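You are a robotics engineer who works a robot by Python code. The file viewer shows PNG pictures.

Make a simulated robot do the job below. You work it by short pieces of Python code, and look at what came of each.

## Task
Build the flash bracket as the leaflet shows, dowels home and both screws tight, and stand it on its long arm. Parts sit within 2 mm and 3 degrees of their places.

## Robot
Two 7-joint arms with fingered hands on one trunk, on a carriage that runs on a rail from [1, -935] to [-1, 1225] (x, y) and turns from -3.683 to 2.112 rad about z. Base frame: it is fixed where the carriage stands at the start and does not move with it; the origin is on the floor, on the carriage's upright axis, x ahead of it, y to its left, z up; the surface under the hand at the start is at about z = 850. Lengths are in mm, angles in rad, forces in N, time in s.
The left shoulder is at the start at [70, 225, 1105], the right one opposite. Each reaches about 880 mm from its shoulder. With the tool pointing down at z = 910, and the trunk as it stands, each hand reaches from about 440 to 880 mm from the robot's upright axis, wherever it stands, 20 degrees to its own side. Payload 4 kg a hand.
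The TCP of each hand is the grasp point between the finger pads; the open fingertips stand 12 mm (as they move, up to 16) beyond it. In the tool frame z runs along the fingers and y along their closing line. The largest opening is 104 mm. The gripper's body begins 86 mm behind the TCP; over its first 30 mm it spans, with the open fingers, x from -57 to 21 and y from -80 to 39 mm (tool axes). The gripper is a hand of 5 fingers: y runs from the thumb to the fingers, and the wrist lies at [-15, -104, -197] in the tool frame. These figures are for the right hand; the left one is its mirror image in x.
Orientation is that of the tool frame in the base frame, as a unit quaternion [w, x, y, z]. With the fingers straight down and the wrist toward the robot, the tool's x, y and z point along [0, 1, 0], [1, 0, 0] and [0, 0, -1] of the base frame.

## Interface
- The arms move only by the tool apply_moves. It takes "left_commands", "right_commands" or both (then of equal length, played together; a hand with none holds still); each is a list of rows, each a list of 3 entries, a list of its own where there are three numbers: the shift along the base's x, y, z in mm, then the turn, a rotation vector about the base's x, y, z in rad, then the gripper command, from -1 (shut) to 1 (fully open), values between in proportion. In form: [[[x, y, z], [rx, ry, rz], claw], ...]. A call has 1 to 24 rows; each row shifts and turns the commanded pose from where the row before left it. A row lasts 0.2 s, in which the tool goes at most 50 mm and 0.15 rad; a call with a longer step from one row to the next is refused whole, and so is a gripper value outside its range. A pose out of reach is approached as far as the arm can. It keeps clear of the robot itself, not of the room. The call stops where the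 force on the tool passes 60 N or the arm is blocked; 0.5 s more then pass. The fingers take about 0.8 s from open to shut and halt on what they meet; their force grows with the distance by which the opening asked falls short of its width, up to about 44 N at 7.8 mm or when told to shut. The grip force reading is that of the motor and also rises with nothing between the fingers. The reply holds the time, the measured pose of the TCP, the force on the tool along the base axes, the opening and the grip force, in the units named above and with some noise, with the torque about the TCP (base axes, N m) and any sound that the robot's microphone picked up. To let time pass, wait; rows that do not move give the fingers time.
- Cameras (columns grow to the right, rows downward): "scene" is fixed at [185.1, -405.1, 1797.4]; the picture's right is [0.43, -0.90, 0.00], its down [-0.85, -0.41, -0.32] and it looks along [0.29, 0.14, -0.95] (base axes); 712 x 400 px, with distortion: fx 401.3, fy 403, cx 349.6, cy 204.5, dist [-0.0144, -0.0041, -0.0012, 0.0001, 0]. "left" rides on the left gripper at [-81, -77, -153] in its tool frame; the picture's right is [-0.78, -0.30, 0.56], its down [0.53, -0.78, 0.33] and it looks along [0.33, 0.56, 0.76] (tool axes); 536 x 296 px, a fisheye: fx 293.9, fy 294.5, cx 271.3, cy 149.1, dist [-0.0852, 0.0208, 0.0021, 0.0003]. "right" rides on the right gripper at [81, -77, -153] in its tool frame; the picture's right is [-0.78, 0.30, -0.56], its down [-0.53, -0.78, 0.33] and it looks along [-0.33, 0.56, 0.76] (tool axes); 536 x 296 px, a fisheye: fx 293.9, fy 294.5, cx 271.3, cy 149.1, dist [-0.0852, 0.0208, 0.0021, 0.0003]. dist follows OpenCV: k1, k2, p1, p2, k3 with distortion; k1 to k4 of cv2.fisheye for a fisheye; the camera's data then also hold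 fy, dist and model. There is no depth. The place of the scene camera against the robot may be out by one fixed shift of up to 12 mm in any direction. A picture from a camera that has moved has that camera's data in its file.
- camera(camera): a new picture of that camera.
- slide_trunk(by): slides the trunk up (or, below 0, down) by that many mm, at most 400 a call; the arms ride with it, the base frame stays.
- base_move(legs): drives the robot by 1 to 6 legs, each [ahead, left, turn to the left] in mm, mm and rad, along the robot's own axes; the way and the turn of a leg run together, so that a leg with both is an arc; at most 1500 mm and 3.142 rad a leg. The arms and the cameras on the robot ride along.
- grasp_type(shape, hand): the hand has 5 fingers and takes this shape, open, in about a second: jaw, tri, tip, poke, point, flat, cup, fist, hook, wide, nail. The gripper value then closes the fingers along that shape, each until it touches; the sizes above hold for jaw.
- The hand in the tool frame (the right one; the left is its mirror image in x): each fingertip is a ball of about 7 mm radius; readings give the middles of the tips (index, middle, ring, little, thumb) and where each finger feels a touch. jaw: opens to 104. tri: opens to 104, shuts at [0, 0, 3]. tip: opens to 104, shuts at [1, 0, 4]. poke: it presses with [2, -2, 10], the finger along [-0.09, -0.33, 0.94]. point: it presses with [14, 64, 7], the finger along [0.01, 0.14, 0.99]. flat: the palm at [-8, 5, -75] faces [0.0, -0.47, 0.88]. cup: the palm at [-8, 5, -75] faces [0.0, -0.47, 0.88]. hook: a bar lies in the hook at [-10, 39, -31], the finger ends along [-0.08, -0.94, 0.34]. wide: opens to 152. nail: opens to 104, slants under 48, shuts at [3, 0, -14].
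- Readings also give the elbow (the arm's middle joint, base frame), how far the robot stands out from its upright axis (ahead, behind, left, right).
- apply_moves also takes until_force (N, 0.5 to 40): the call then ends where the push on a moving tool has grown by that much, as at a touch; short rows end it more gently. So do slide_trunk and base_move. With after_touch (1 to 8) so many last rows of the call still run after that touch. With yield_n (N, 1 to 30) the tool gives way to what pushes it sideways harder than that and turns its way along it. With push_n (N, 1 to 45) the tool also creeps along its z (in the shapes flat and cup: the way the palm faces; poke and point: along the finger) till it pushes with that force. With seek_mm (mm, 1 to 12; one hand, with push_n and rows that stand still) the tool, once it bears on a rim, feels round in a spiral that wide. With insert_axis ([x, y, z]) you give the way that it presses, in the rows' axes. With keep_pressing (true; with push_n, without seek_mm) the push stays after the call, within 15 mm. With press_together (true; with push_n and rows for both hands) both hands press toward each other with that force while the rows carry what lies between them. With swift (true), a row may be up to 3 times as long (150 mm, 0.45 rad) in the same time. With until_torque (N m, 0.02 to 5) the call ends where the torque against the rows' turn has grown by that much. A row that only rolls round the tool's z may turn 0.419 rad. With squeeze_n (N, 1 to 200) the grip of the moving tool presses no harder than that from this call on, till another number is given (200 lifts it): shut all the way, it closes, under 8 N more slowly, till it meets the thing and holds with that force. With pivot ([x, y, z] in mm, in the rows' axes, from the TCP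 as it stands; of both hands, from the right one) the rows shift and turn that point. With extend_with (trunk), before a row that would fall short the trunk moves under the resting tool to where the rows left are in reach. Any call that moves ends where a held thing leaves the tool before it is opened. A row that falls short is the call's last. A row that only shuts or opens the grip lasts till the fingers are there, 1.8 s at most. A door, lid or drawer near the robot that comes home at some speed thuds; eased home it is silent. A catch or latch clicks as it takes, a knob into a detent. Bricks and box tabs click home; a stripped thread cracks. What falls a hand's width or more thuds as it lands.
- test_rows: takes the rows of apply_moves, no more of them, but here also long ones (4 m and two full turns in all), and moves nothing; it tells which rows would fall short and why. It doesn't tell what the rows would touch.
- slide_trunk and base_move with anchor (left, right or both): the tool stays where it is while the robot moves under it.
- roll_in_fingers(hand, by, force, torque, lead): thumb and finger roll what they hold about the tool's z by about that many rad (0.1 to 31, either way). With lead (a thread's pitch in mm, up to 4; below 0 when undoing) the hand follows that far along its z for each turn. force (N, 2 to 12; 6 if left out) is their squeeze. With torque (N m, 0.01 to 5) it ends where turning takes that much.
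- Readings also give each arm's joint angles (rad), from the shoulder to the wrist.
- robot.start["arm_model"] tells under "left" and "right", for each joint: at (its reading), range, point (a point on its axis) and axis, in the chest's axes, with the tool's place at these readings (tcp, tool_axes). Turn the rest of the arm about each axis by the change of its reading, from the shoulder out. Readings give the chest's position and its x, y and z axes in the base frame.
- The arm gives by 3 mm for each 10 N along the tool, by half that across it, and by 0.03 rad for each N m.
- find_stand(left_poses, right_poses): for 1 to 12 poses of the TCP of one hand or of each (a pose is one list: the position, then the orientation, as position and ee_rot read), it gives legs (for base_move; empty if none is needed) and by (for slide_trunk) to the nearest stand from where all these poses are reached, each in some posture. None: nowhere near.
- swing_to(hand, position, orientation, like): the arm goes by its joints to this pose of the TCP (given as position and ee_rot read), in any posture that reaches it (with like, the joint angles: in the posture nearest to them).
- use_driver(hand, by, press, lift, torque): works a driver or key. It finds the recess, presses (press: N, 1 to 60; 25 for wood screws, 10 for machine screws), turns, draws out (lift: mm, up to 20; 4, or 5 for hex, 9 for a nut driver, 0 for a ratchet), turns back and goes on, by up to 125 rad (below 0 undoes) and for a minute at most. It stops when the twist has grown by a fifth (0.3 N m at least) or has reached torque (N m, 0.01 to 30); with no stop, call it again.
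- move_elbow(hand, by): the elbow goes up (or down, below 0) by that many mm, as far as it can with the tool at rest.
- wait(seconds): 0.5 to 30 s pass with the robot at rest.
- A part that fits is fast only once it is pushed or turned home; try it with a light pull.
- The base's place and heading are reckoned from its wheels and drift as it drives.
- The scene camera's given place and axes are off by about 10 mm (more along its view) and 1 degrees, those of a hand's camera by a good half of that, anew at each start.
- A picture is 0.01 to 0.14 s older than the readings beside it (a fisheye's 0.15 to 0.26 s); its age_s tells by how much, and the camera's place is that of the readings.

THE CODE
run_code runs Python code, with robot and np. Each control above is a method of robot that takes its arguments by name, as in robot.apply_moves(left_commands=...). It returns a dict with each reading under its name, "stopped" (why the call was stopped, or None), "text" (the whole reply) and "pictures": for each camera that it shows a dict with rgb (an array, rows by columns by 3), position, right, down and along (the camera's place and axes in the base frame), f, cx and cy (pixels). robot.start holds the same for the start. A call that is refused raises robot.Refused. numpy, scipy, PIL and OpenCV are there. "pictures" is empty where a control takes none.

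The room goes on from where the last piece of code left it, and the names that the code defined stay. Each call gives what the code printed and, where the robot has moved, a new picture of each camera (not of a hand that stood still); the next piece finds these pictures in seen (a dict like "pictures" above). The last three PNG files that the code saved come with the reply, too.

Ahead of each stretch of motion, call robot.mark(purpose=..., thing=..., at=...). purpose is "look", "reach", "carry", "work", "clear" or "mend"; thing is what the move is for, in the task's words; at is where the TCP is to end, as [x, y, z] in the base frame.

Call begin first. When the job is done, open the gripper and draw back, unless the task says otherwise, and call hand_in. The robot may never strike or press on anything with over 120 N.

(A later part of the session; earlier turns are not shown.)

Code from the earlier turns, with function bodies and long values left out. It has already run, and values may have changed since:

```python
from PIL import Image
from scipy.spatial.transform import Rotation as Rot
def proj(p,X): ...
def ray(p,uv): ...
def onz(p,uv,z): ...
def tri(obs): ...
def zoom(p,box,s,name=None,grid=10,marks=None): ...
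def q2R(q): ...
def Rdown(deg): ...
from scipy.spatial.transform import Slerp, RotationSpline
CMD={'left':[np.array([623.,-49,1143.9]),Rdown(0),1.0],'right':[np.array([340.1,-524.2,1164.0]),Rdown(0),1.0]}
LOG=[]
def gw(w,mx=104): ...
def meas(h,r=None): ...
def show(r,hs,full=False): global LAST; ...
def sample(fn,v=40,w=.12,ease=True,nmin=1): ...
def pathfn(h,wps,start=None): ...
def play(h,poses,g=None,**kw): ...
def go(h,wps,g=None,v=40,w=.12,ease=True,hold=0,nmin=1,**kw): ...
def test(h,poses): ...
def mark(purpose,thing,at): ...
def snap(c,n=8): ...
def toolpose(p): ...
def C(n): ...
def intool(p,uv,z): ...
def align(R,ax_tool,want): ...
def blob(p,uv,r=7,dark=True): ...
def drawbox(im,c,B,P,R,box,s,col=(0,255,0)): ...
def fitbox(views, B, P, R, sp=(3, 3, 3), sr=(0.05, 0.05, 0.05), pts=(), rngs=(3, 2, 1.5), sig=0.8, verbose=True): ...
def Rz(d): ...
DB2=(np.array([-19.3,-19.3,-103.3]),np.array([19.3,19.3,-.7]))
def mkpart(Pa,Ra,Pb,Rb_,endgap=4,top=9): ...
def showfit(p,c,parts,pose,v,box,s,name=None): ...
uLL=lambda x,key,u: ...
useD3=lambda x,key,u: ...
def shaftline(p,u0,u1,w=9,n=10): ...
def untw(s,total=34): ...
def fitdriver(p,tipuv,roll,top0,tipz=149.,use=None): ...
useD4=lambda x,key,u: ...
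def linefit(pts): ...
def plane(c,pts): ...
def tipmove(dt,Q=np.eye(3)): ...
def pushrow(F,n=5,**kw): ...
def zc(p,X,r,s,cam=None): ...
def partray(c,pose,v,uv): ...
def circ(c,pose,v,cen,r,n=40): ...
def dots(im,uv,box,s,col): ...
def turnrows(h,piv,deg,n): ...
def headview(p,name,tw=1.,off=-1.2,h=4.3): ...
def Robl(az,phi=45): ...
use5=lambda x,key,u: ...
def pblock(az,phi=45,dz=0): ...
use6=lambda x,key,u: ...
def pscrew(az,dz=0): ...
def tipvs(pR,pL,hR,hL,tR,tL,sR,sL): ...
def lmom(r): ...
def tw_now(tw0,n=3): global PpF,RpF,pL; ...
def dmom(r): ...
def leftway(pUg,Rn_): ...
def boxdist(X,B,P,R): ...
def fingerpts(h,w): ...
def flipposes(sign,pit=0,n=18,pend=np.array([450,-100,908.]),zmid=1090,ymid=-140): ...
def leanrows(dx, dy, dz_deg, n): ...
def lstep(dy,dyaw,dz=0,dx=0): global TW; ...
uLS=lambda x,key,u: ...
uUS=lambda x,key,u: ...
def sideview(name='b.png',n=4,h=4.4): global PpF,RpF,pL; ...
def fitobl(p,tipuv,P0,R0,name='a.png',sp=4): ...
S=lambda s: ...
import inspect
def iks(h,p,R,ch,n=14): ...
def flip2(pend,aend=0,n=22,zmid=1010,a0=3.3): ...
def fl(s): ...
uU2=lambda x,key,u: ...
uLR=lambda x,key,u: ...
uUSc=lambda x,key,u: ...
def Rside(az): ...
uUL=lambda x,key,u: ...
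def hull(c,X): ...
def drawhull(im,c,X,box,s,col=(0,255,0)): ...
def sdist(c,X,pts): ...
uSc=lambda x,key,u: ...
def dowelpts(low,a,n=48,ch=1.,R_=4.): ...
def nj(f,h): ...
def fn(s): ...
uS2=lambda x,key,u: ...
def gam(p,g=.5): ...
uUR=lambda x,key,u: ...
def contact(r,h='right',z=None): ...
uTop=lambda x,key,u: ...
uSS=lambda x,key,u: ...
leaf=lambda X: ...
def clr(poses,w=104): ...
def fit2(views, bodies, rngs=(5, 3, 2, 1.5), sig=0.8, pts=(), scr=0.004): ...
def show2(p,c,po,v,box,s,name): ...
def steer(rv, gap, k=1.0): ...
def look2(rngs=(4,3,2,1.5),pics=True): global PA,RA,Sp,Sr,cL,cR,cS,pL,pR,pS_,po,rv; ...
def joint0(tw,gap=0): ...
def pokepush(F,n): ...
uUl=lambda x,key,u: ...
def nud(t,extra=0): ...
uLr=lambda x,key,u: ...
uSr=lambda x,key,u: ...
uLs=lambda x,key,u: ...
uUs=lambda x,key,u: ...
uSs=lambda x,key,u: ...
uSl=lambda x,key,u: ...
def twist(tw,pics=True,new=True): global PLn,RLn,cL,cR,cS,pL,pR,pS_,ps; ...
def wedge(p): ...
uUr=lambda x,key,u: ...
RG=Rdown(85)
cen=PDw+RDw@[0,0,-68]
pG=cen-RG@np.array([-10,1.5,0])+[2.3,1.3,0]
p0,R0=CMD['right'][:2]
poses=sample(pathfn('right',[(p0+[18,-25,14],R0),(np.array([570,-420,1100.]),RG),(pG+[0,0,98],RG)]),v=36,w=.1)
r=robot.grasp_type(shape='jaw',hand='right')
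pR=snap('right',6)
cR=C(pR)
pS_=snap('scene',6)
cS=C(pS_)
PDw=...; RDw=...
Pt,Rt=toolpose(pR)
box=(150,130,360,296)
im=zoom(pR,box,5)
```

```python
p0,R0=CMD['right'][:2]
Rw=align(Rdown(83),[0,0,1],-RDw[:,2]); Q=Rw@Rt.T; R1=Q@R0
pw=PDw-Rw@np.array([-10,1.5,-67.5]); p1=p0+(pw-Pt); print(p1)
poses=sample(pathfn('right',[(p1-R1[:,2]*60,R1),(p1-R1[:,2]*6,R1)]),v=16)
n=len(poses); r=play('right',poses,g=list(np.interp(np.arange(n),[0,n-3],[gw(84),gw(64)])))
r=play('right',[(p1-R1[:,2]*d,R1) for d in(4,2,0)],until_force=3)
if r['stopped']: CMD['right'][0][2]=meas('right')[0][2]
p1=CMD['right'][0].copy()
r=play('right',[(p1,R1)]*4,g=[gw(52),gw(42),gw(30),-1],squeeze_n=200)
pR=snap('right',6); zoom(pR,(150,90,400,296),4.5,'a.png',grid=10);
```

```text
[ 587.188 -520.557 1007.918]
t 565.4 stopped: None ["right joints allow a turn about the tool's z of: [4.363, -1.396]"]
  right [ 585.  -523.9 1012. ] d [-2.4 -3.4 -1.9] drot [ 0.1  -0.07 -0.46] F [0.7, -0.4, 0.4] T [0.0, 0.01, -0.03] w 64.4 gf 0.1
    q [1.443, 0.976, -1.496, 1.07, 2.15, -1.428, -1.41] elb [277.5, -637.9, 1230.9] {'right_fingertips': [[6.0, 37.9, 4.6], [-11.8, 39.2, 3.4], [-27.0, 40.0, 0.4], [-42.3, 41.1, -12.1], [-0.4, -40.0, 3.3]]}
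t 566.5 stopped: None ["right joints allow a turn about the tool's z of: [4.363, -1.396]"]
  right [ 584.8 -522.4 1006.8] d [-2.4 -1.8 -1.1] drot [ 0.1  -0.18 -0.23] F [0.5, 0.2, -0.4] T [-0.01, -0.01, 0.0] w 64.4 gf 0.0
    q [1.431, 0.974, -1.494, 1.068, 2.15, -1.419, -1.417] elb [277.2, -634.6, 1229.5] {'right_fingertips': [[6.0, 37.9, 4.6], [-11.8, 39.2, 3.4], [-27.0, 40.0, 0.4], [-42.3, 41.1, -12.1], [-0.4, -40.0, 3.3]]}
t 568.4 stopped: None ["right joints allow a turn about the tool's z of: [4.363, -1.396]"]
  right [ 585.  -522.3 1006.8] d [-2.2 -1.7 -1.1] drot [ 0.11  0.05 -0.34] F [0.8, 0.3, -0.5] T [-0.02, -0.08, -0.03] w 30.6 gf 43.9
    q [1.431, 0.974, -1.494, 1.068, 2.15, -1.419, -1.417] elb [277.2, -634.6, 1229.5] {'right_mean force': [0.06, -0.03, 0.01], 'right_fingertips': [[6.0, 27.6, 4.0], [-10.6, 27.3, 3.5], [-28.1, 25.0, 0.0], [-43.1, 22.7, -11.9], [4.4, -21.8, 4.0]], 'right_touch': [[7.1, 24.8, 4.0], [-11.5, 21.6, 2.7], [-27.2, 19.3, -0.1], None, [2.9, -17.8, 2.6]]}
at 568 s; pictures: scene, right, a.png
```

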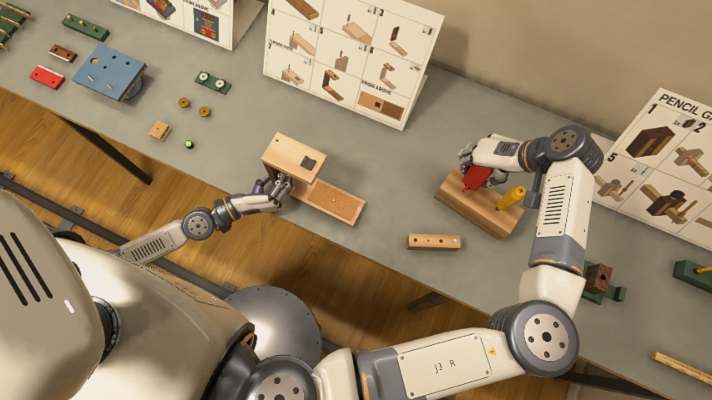

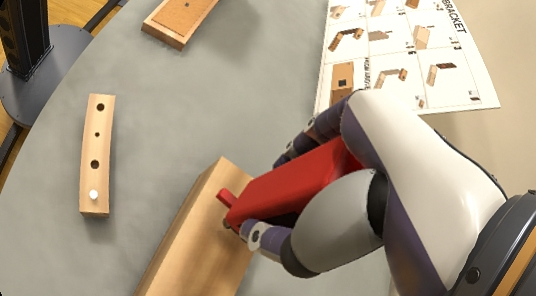

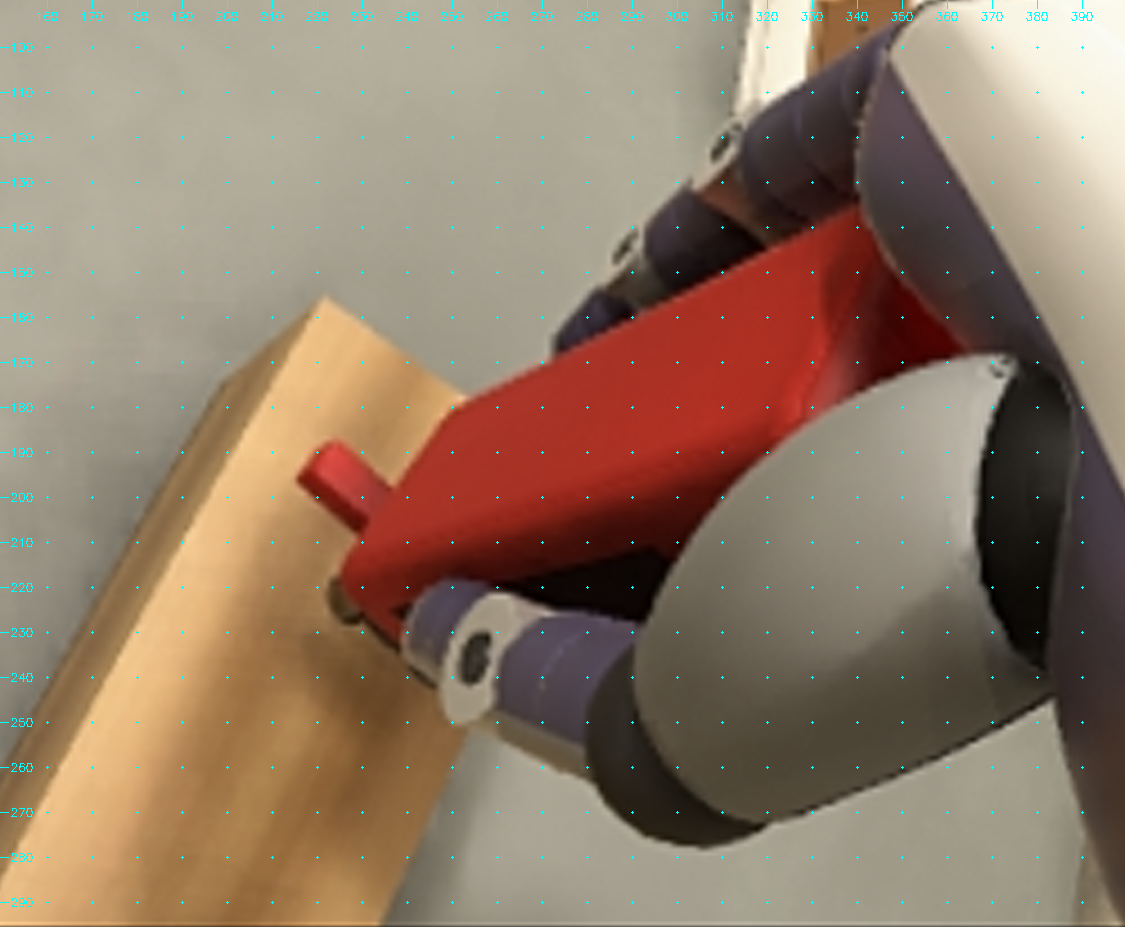

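```python
p0,R0=CMD['right'][:2]; TIP=np.array([-10,2.5,150.5])
S2=onz(C(pR),[blob(pR,(93.5,195),7,False)],897.6)[0]; print(S2)
RH=Rdown(66); pH=S2+[1.5,1.5,14]-RH@TIP; print(pH)
poses=sample(pathfn('right',[(p0-R0[:,2]*40,R0),(p0-R0[:,2]*82,R0),(np.array([520,-535,1092.]),Rdown(72)),(pH,RH)]),v=22,w=.08)
test('right',poses); print([ (p+R@TIP).round().tolist() for p,R in poses])
mark('carry','electric driver',pH)
r=play('right',poses+[poses[-1]])
pR=snap('right',8); pS_=snap('scene',8); pL=snap('left',4)
zoom(pR,(170,180,260,260),11,'a.png',grid=5); zoom(pS_,(425,205,485,260),15,'b.png',grid=5); zoom(pR,(150,90,400,296),4,'c.png',grid=10);
```

```text
[ 471.555 -547.195  897.6  ]
[ 462.902 -543.912 1062.1  ]
every row is in reach
right fingertips at the last pose, as now bent (base frame): [[467.0, -518.0, 1056.0], [482.0, -526.0, 1057.0], [497.0, -535.0, 1060.0], [509.0, -543.0, 1072.0], [448.0, -564.0, 1058.0]]
[[591.0, -521.0, 866.0], [592.0, -521.0, 884.0], [593.0, -521.0, 904.0], [594.0, -520.0, 924.0], [594.0, -520.0, 939.0], [579.0, -524.0, 941.0], [561.0, -529.0, 941.0], [542.0, -533.0, 941.0], [524.0, -537.0, 941.0], [505.0, -540.0, 935.0], [489.0, -543.0, 924.0], [478.0, -545.0, 916.0], [473.0, -546.0, 912.0]]
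t 571.7 stopped: None ["right joints allow a turn about the tool's z of: [3.491, -2.269]"]
  right [ 460.  -546.9 1059.9] d [-2.9 -3.  -2.2] drot [-0.2   0.16 -0.13] F [-0.6, 1.1, -2.9] T [-0.01, 0.05, 0.02] w 23.0 gf 43.8
    q [1.445, 1.494, -1.433, 1.731, 2.096, -1.208, -1.007] elb [116.3, -705.6, 1255.1] {'right_fingertips': [[7.6, 10.7, 2.7], [-12.5, 31.8, 4.8], [-28.4, 29.4, 1.0], [-44.2, 19.3, -11.7], [-1.7, -17.3, 1.5]], 'right_touch': [[4.6, 10.9, 7.7], [-11.5, 28.4, 4.5], [-28.1, 25.4, 0.1], [-38.6, 19.7, -12.5], [-2.1, -12.8, 2.2]]}
at 572 s; pictures: scene, right, a.png, b.png, c.png
```

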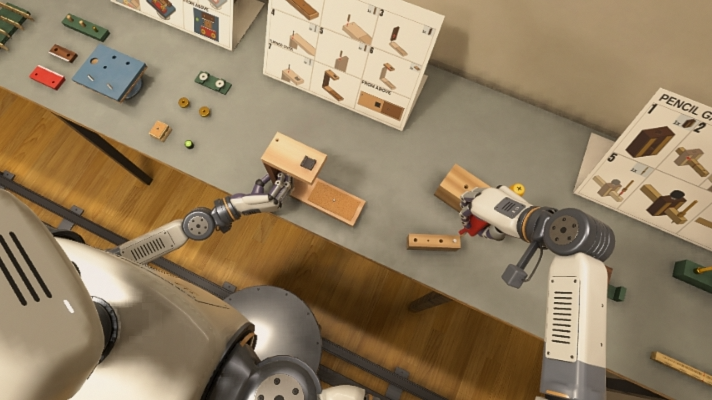

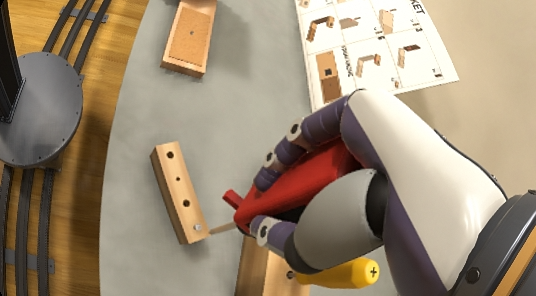

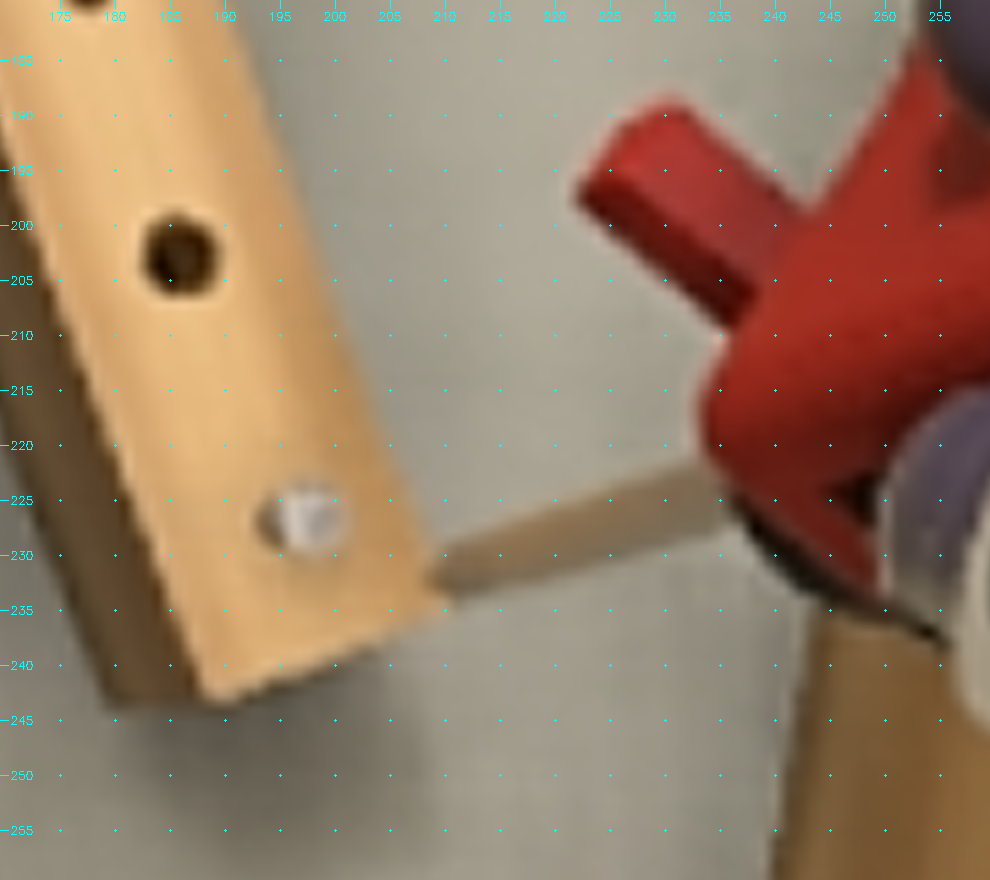

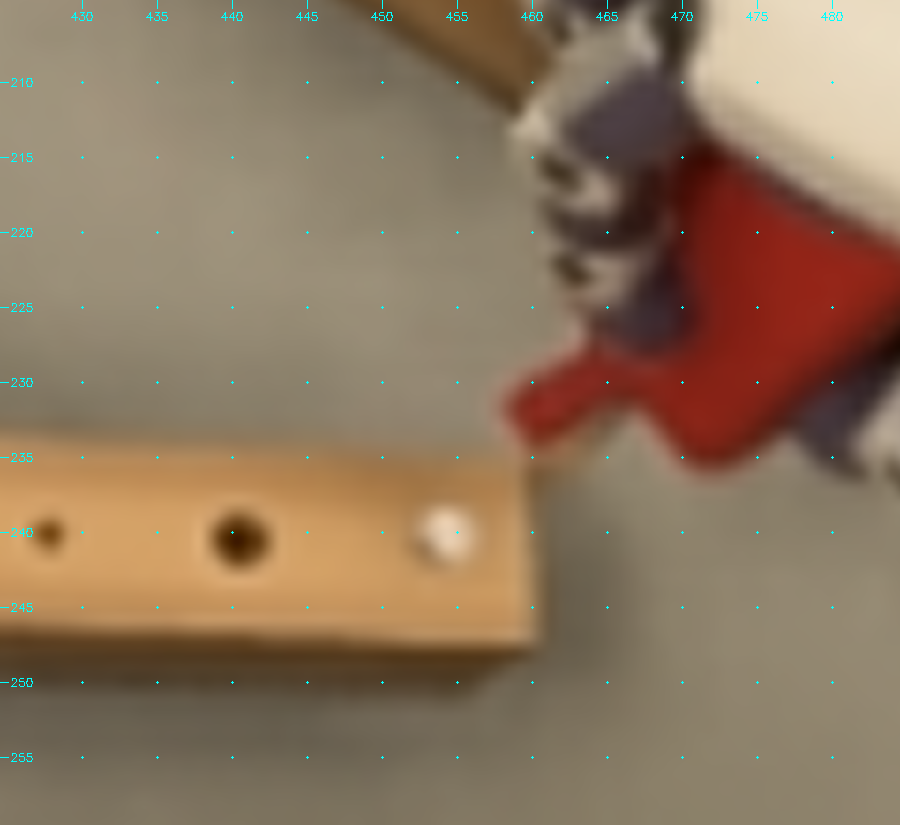

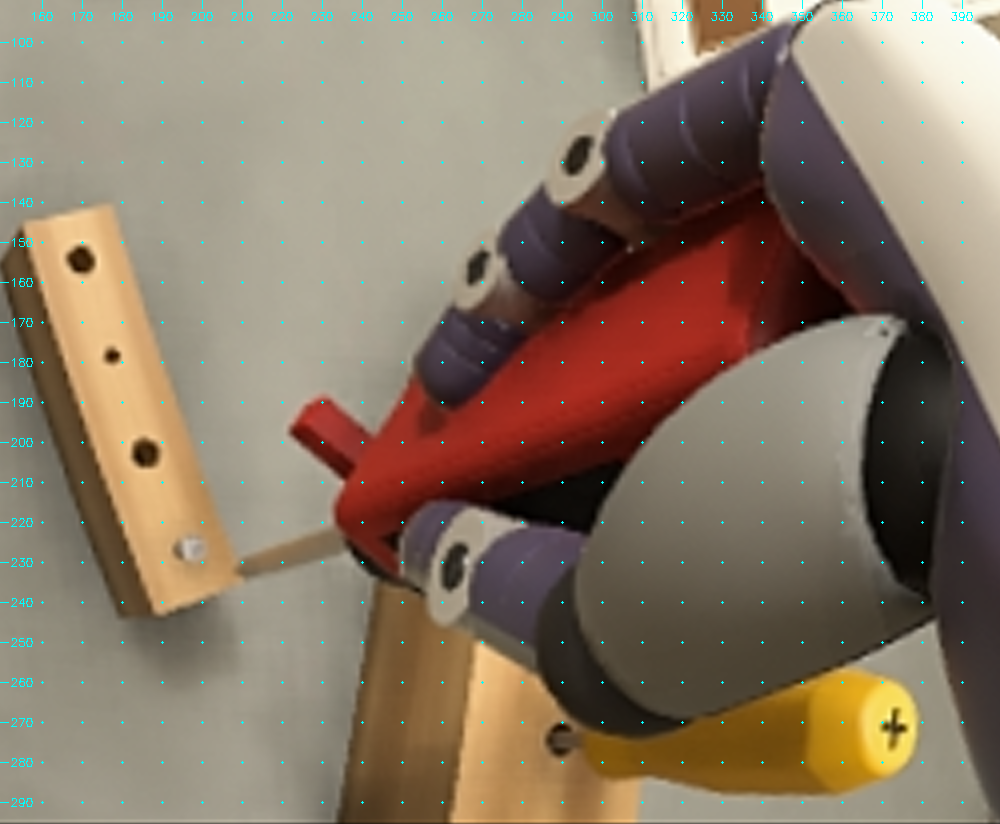

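```python
useD4=lambda x,key,u: (key==(1,0,0) and u[1]>186) or (key==(2,0,1) and 305<u[0]<335) or (key==(2,0,0) and 240<u[0]<315) or (key==(0,0,0) and u[1]>222 and u[0]<248)
for roll in(5,):
    Pd,Rd=fitdriver(pR,(207.6,232.6),roll,(-15,5,-67),tipz=150.5,use=useD4)
TIP=Pd+Rd@[0,0,-218]; AX=-Rd[:,2]; print(TIP,AX)
cR,cS=C(pR),C(pS_); Pt,Rt=toolpose(pR)
hR=blob(pR,(197.8,226.7),6,False); hS=blob(pS_,(454.4,240.2),4,False); print(hR,hS)
Xh=onz(cR,[hR],897.6)[0]; print('head',Xh,onz(cS,[hS],897.6),tri([(cR,hR),(cS,hS)]),'tip',Pt+Rt@TIP,'tip-head',Pt+Rt@TIP-Xh,'up',Rt@-AX)
XhS=onz(cS,[hS],897.6)[0]; zoom(pS_,(445,220,480,250),26,'b.png',grid=5,marks=proj(cS,[XhS+Pt+Rt@(TIP-k*AX)-Xh for k in(0,10,20,30)]))
zoom(pL,(150,0,260,110),8,'c.png',grid=10);
```

```text
fit d [ 0.33 -0.35 -0.04] deg [-0.01 -0.05 -3.23] sd [0.65 0.83 0.97 0.24 0.19 0.54] [(46, 0.35)]
top [-14.7   4.7 -67.5] tip [-18.6   1.2 150.5] at grip [-16.    3.5   4.5] rot [ 0.9 -1.1  1.8]
[-18.646   1.207 150.46 ] [-0.018 -0.016  1.   ]
[196.703 226.221] [454.564 240.217]
head [ 468.258 -547.208  897.6  ] [[ 470.257 -545.927  897.6  ]] (array([ 471.066, -546.605,  892.229]), [array([0.8, 0.1]), array([-0.2,  0.3])]) tip [ 476.979 -554.899  909.425] tip-head [ 8.722 -7.691 11.825] up [-0.006  0.024  1.   ]
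at 572 s; pictures: a.png, b.png, c.png
```

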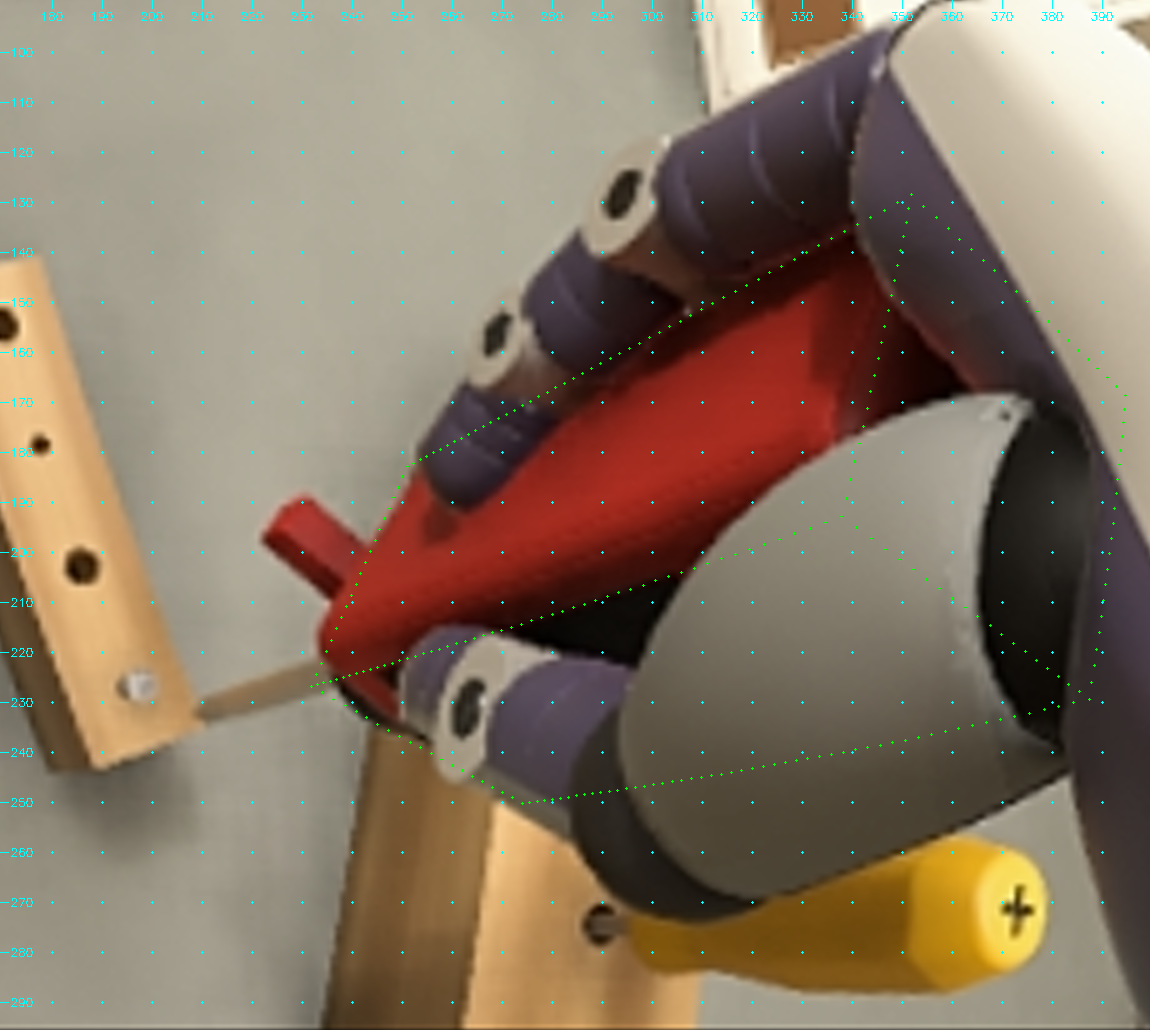

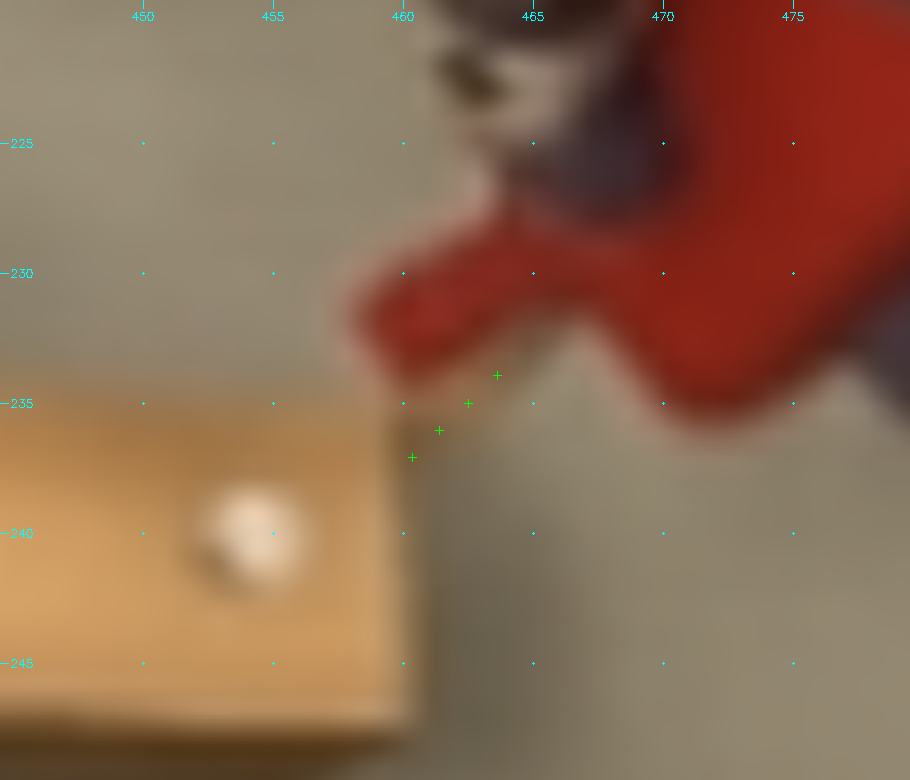

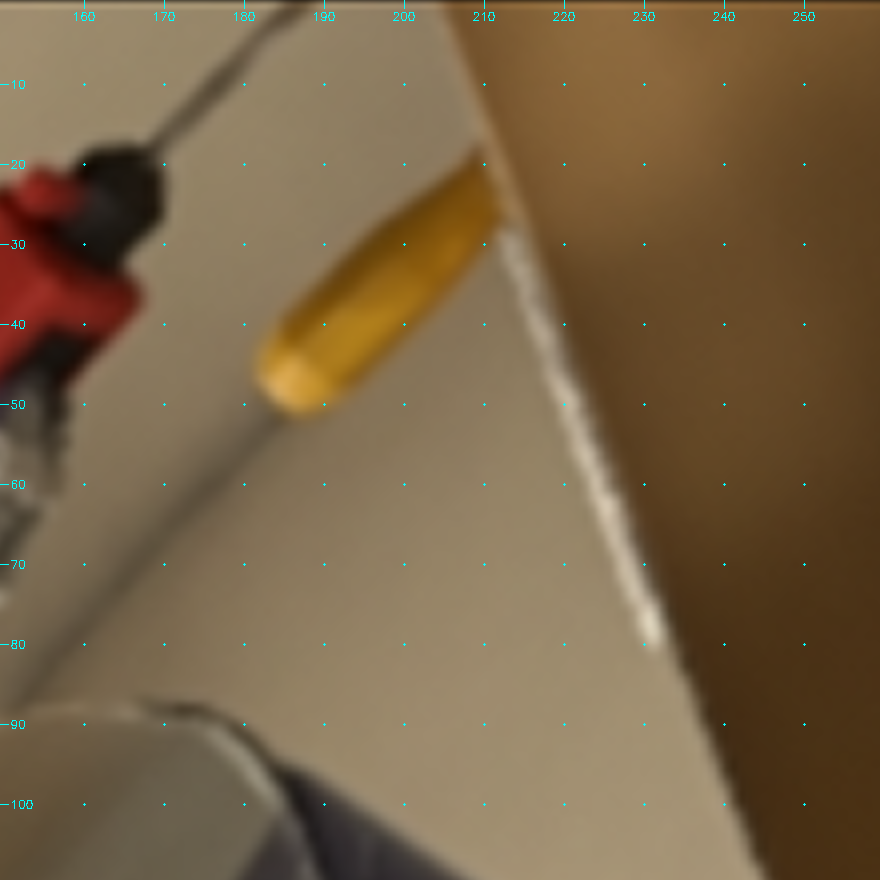

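```python
Xh=onz(cR,[(197.8,226.7)],897.6)[0]; d=Xh+[0,0,6.5]-(Pt+Rt@TIP); print(d)
Q=align(np.eye(3),[-.003,.012,1],[0,0,1])
r=go('right',[tipmove(d,Q)],v=5,hold=1)
pR=snap('right',10); pS_=snap('scene',10); cR,cS=C(pR),C(pS_); Pt,Rt=toolpose(pR)
zoom(pR,(190,210,240,250),20,'a.png',grid=5,marks=proj(cR,[Pt+Rt@TIP])); zoom(pS_,(442,222,474,250),26,'b.png',grid=5,marks=proj(cS,[XhS+[0,0,k] for k in(0,6.5,16.5,26.5,36.5,46.5)]));
```

```text
[-7.389  7.249 -5.325]
t 573.0 stopped: None ["right joints allow a turn about the tool's z of: [3.491, -2.443]"]
  right [ 453.6 -540.3 1055. ] d [-2.4 -1.8 -1.9] drot [-0.1  -0.18 -0.6 ] F [-0.1, 0.3, -3.4] T [0.04, 0.02, 0.01] w 23.3 gf 43.9
    q [1.431, 1.513, -1.44, 1.766, 2.101, -1.176, -1.0] elb [108.4, -704.4, 1252.6] {'right_fingertips': [[8.6, 10.6, 2.2], [-11.1, 32.1, 5.6], [-28.0, 29.0, 1.3], [-42.6, 19.3, -12.0], [-1.7, -17.3, 1.5]], 'right_touch': [[5.9, 11.1, 7.8], [-9.8, 28.3, 5.4], [-26.9, 24.7, -0.1], [-37.2, 20.4, -12.0], [-1.6, -13.6, 2.8]]}
at 573 s; pictures: scene, right, a.png, b.png
```

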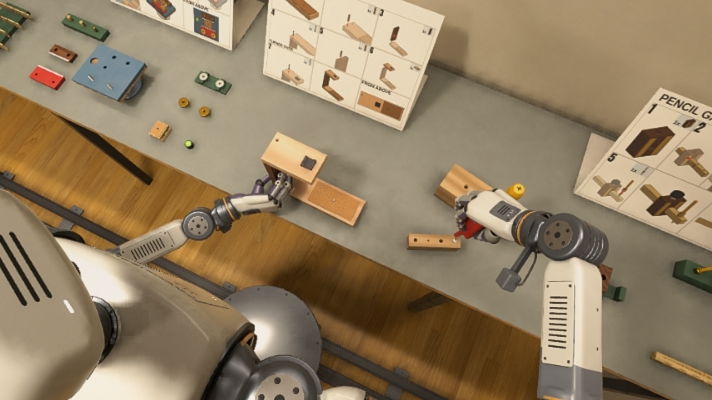

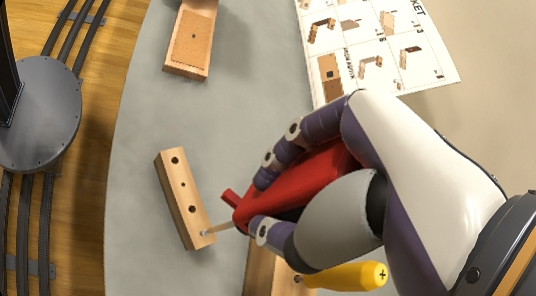

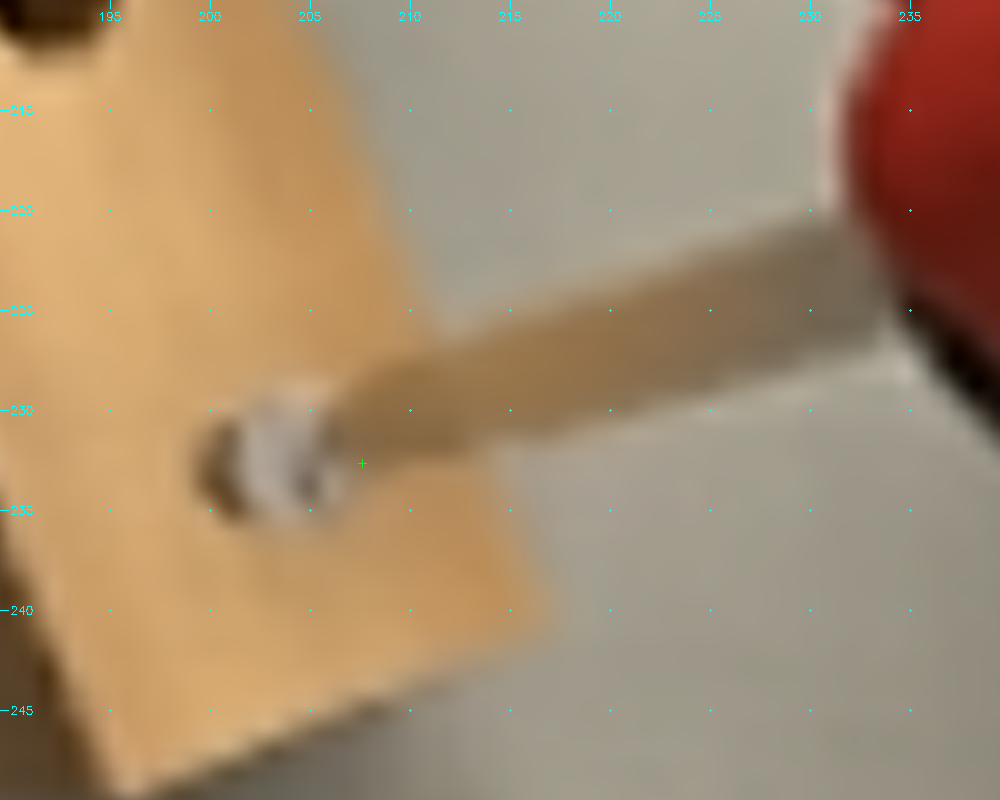

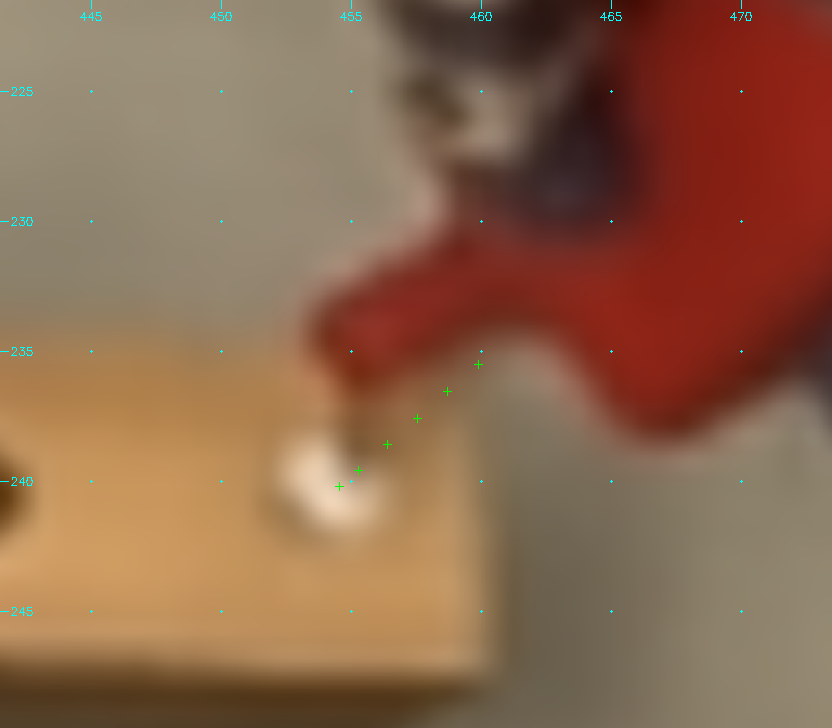

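```python
mark('reach','second screw',CMD['right'][0]-[0,0,8])
r=robot.use_driver(hand='right',by=6,press=6,lift=20); show(r,['right'])
pR=snap('right',10); pS_=snap('scene',10); cR,cS=C(pR),C(pS_); Pt,Rt=toolpose(pR)
zoom(pR,(175,205,245,260),14,'a.png',grid=5); zoom(pS_,(442,215,480,250),22,'b.png',grid=5);
```

```text
t 666.8 stopped: the bit has found no recess ['turned: 0.0', 'stopped: the bit has found no recess']
  right [ 478.2 -553.  1042.3] d [ 22.2 -14.5 -14.6] drot [  7.63   6.79 -66.35] F [0.5, 1.3, -3.6] T [0.09, 0.0, -0.02] w 22.9 gf 43.9
    q [1.246, 1.623, -1.325, 2.018, 1.408, -0.855, 0.524] elb [74.2, -708.7, 1261.5] {'right_fingertips': [[3.9, 11.0, 2.7], [-15.2, 32.1, 5.0], [-29.0, 29.9, -0.3], [-46.9, 17.6, -12.2], [-4.7, -15.9, 1.6]], 'right_touch': [[0.6, 11.0, 8.5], [-14.4, 28.0, 5.0], [-28.5, 26.4, 0.0], [-42.9, 18.1, -12.4], [-4.8, -12.5, 1.6]]}
at 667 s; pictures: scene, right, a.png, b.png
```

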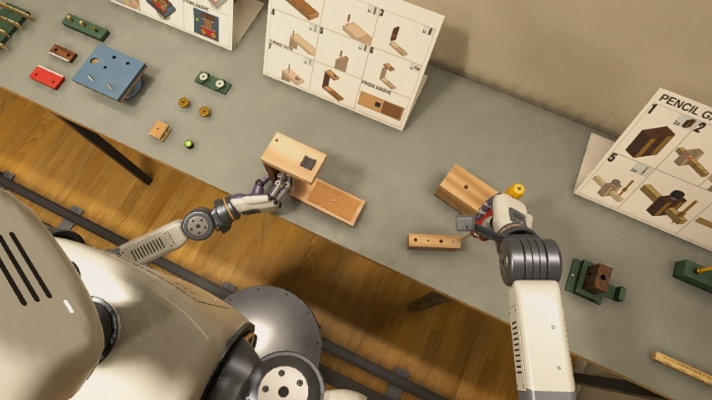

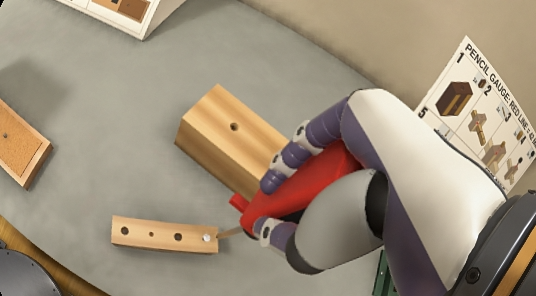

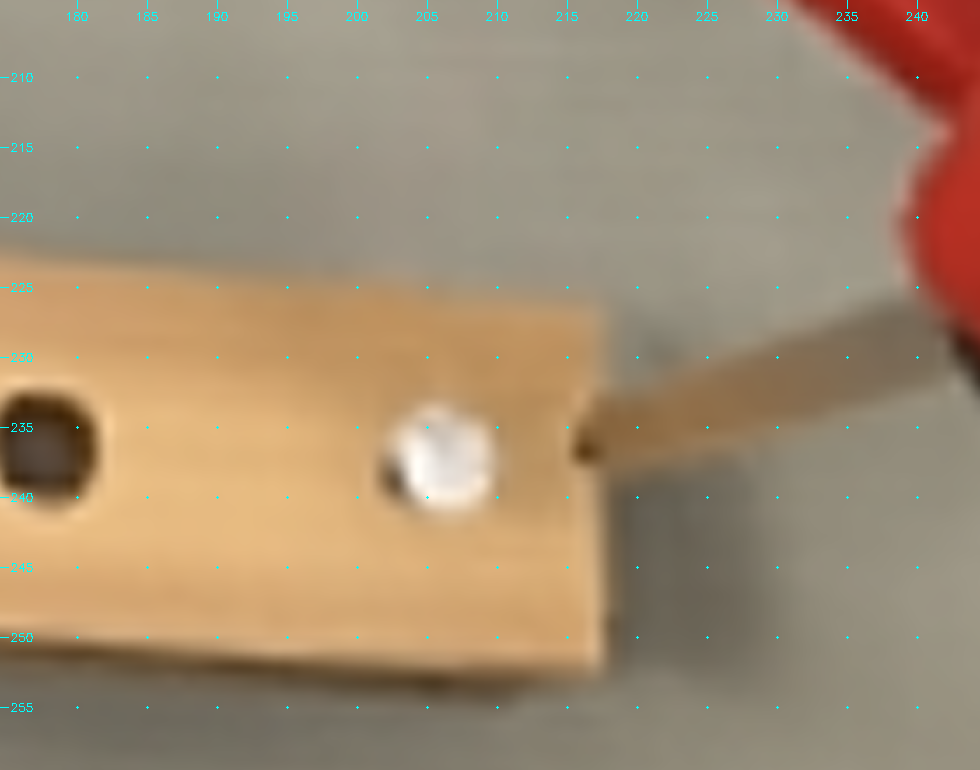

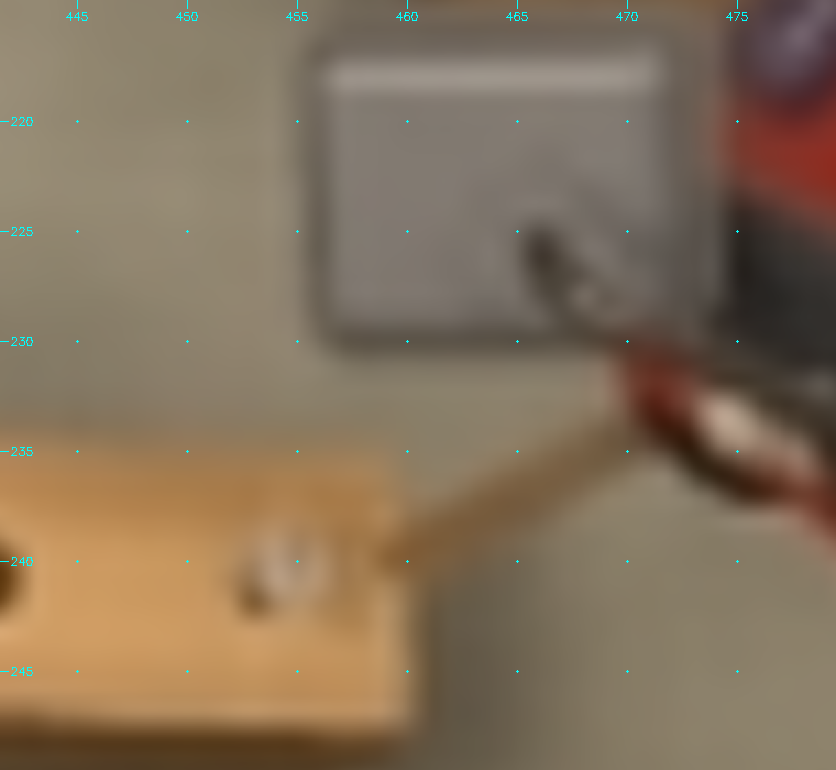

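```python
pm,Rm=meas('right'); print(pm,Rm.round(3))
CMD['right'][0]=pm+[2.4,2.0,1.5]; CMD['right'][1]=Rz(.4)@Rm
def shift_to(c,X,uv):
    # camera shifted across its ray so that X falls on uv
    d=ray(c,[uv])[0]; v=X-c['position']; q=dict(c); q['position']=c['position']+(v-d*(v@d)); return q
S2=np.array([470.3,-546.3,897.6])
cR2=shift_to(cR,S2,(206.6,237.2)); cS2=shift_to(cS,S2,(454.9,240.3)); print(cR2['position']-cR['position'],cS2['position']-cS['position'])
a=shaftline(pR,(222,234.3),(237,229.6),w=6,n=8); b=shaftline(pS_,(461.5,239),(468.5,235),w=4,n=6)
nR=plane(cR2,[u for u,w in a]+[np.array([215.8,236.3])]); nS=plane(cS2,[u for u,w in b])
ax=np.cross(nR,nS); ax/=np.linalg.norm(ax); ax*=np.sign(ax[2]); print('up',ax,'in tool',-ax@Rt)
d=ray(cR2,[(215.6,236.5)])[0]; t=((cS2['position']-cR2['position'])@nS)/(d@nS); Xt=cR2['position']+t*d; print('tip',Xt,'tip-head',Xt-S2,'in tool',(Xt-Pt-(cR2['position']-cR['position']))@Rt,proj(cS2,Xt))
print('tip at z=150.5',intool(pR,[(215.6,236.5)],150.5))
zoom(pR,(190,100,400,296),5,'a.png',grid=10);
```

```text
[ 478.2 -553.  1042.3] [[ 0.011  1.    -0.015]
 [ 0.985 -0.009  0.173]
 [ 0.173 -0.016 -0.985]]
[1.742 0.33  0.323] [-0.08   0.391 -0.085]
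up [ 0.027 -0.099  0.995] in tool [-0.072 -0.013  0.997]
tip [ 478.565 -557.396  883.946] tip-head [  8.265 -11.096 -13.654] in tool [-30.956   3.215 156.319] [[459.068 240.462]]
tip at z=150.5 [[-28.895   1.716 150.5  ]]
at 667 s; pictures: a.png
```

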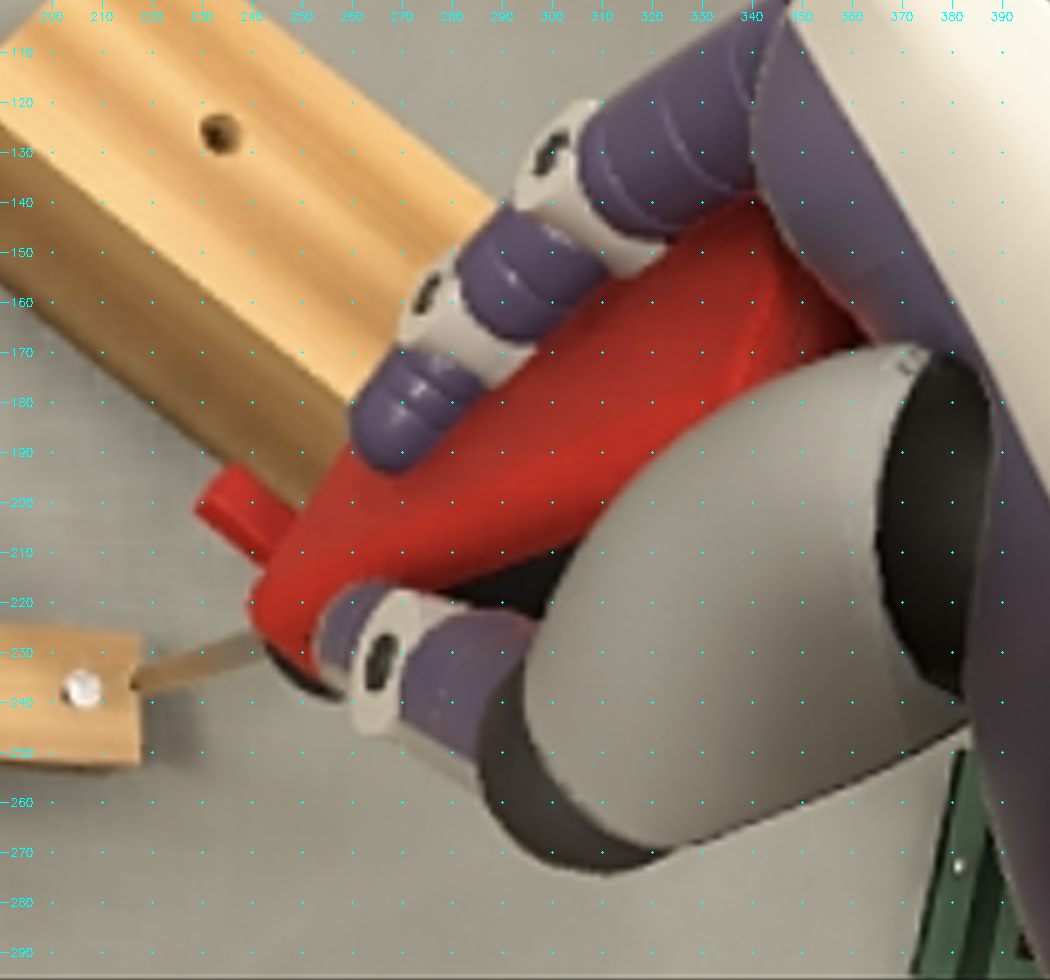

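```python
TIP=np.array([-29.2,1.9,151.]); AX=np.array([-.072,-.013,.997])
p0,R0=CMD['right'][:2]; tw_=Pt+(cR2['position']-cR['position'])+Rt@TIP; print(tw_)
t0=p0+R0@TIP; dt=S2+[0,0,8]-tw_
R1=align(Rdown(66),AX,[0,0,-1])
sl=Slerp([0,1],Rot.from_matrix([R0,R1]))
def fn(s):
    R=sl(s).as_matrix(); t=t0+np.array([dt[0]*s**1.5,dt[1]*s**1.5,dt[2]*min(1,s*4)+5*np.sin(np.pi*s)]); return t-R@TIP,R
poses=sample(fn,v=12,w=.09); test('right',poses); print(poses[-1][0])
mark('mend','second screw',poses[-1][0])
r=play('right',poses+[poses[-1]])
pR=snap('right',10); pS_=snap('scene',10); pL=snap('left',6); cR,cS,cL=C(pR),C(pS_),C(pL); Pt,Rt=toolpose(pR)
zoom(pR,(195,212,250,252),18,'a.png',grid=5,marks=proj(cR,[Pt+Rt@TIP])); zoom(pS_,(442,222,474,250),26,'b.png',grid=5,marks=proj(cS,[XhS+[0,0,k] for k in(0,8,18,28,38,48)])); zoom(pL,(130,0,220,70),10,'c.png',grid=10);
```

```text
[ 477.339 -556.563  889.506]
every row is in reach
right fingertips at the last pose, as now bent (base frame): [[452.0, -530.0, 1056.0], [478.0, -518.0, 1052.0], [490.0, -526.0, 1056.0], [503.0, -545.0, 1067.0], [449.0, -558.0, 1055.0]]
[ 454.693 -539.46  1058.781]
t 670.3 stopped: None ["right joints allow a turn about the tool's z of: [3.491, -2.269]"]
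  right [ 453.  -543.4 1057.3] d [-1.7 -3.9 -1.5] drot [ 0.14  0.11 -0.49] F [0.5, -0.1, -2.9] T [0.01, 0.05, -0.02] w 22.9 gf 43.7
    q [1.248, 1.482, -1.237, 1.707, 2.131, -1.257, -0.99] elb [121.2, -701.1, 1247.9] {'right_fingertips': [[3.9, 11.0, 2.7], [-15.2, 32.1, 5.0], [-29.0, 29.9, -0.3], [-46.9, 17.6, -12.2], [-4.7, -15.9, 1.6]], 'right_touch': [[0.0, 10.8, 7.5], [-14.1, 28.2, 5.4], [-28.0, 26.2, -0.2], [-43.9, 19.0, -11.8], [-4.6, -12.0, 2.3]]}
at 670 s; pictures: scene, right, a.png, b.png, c.png
```

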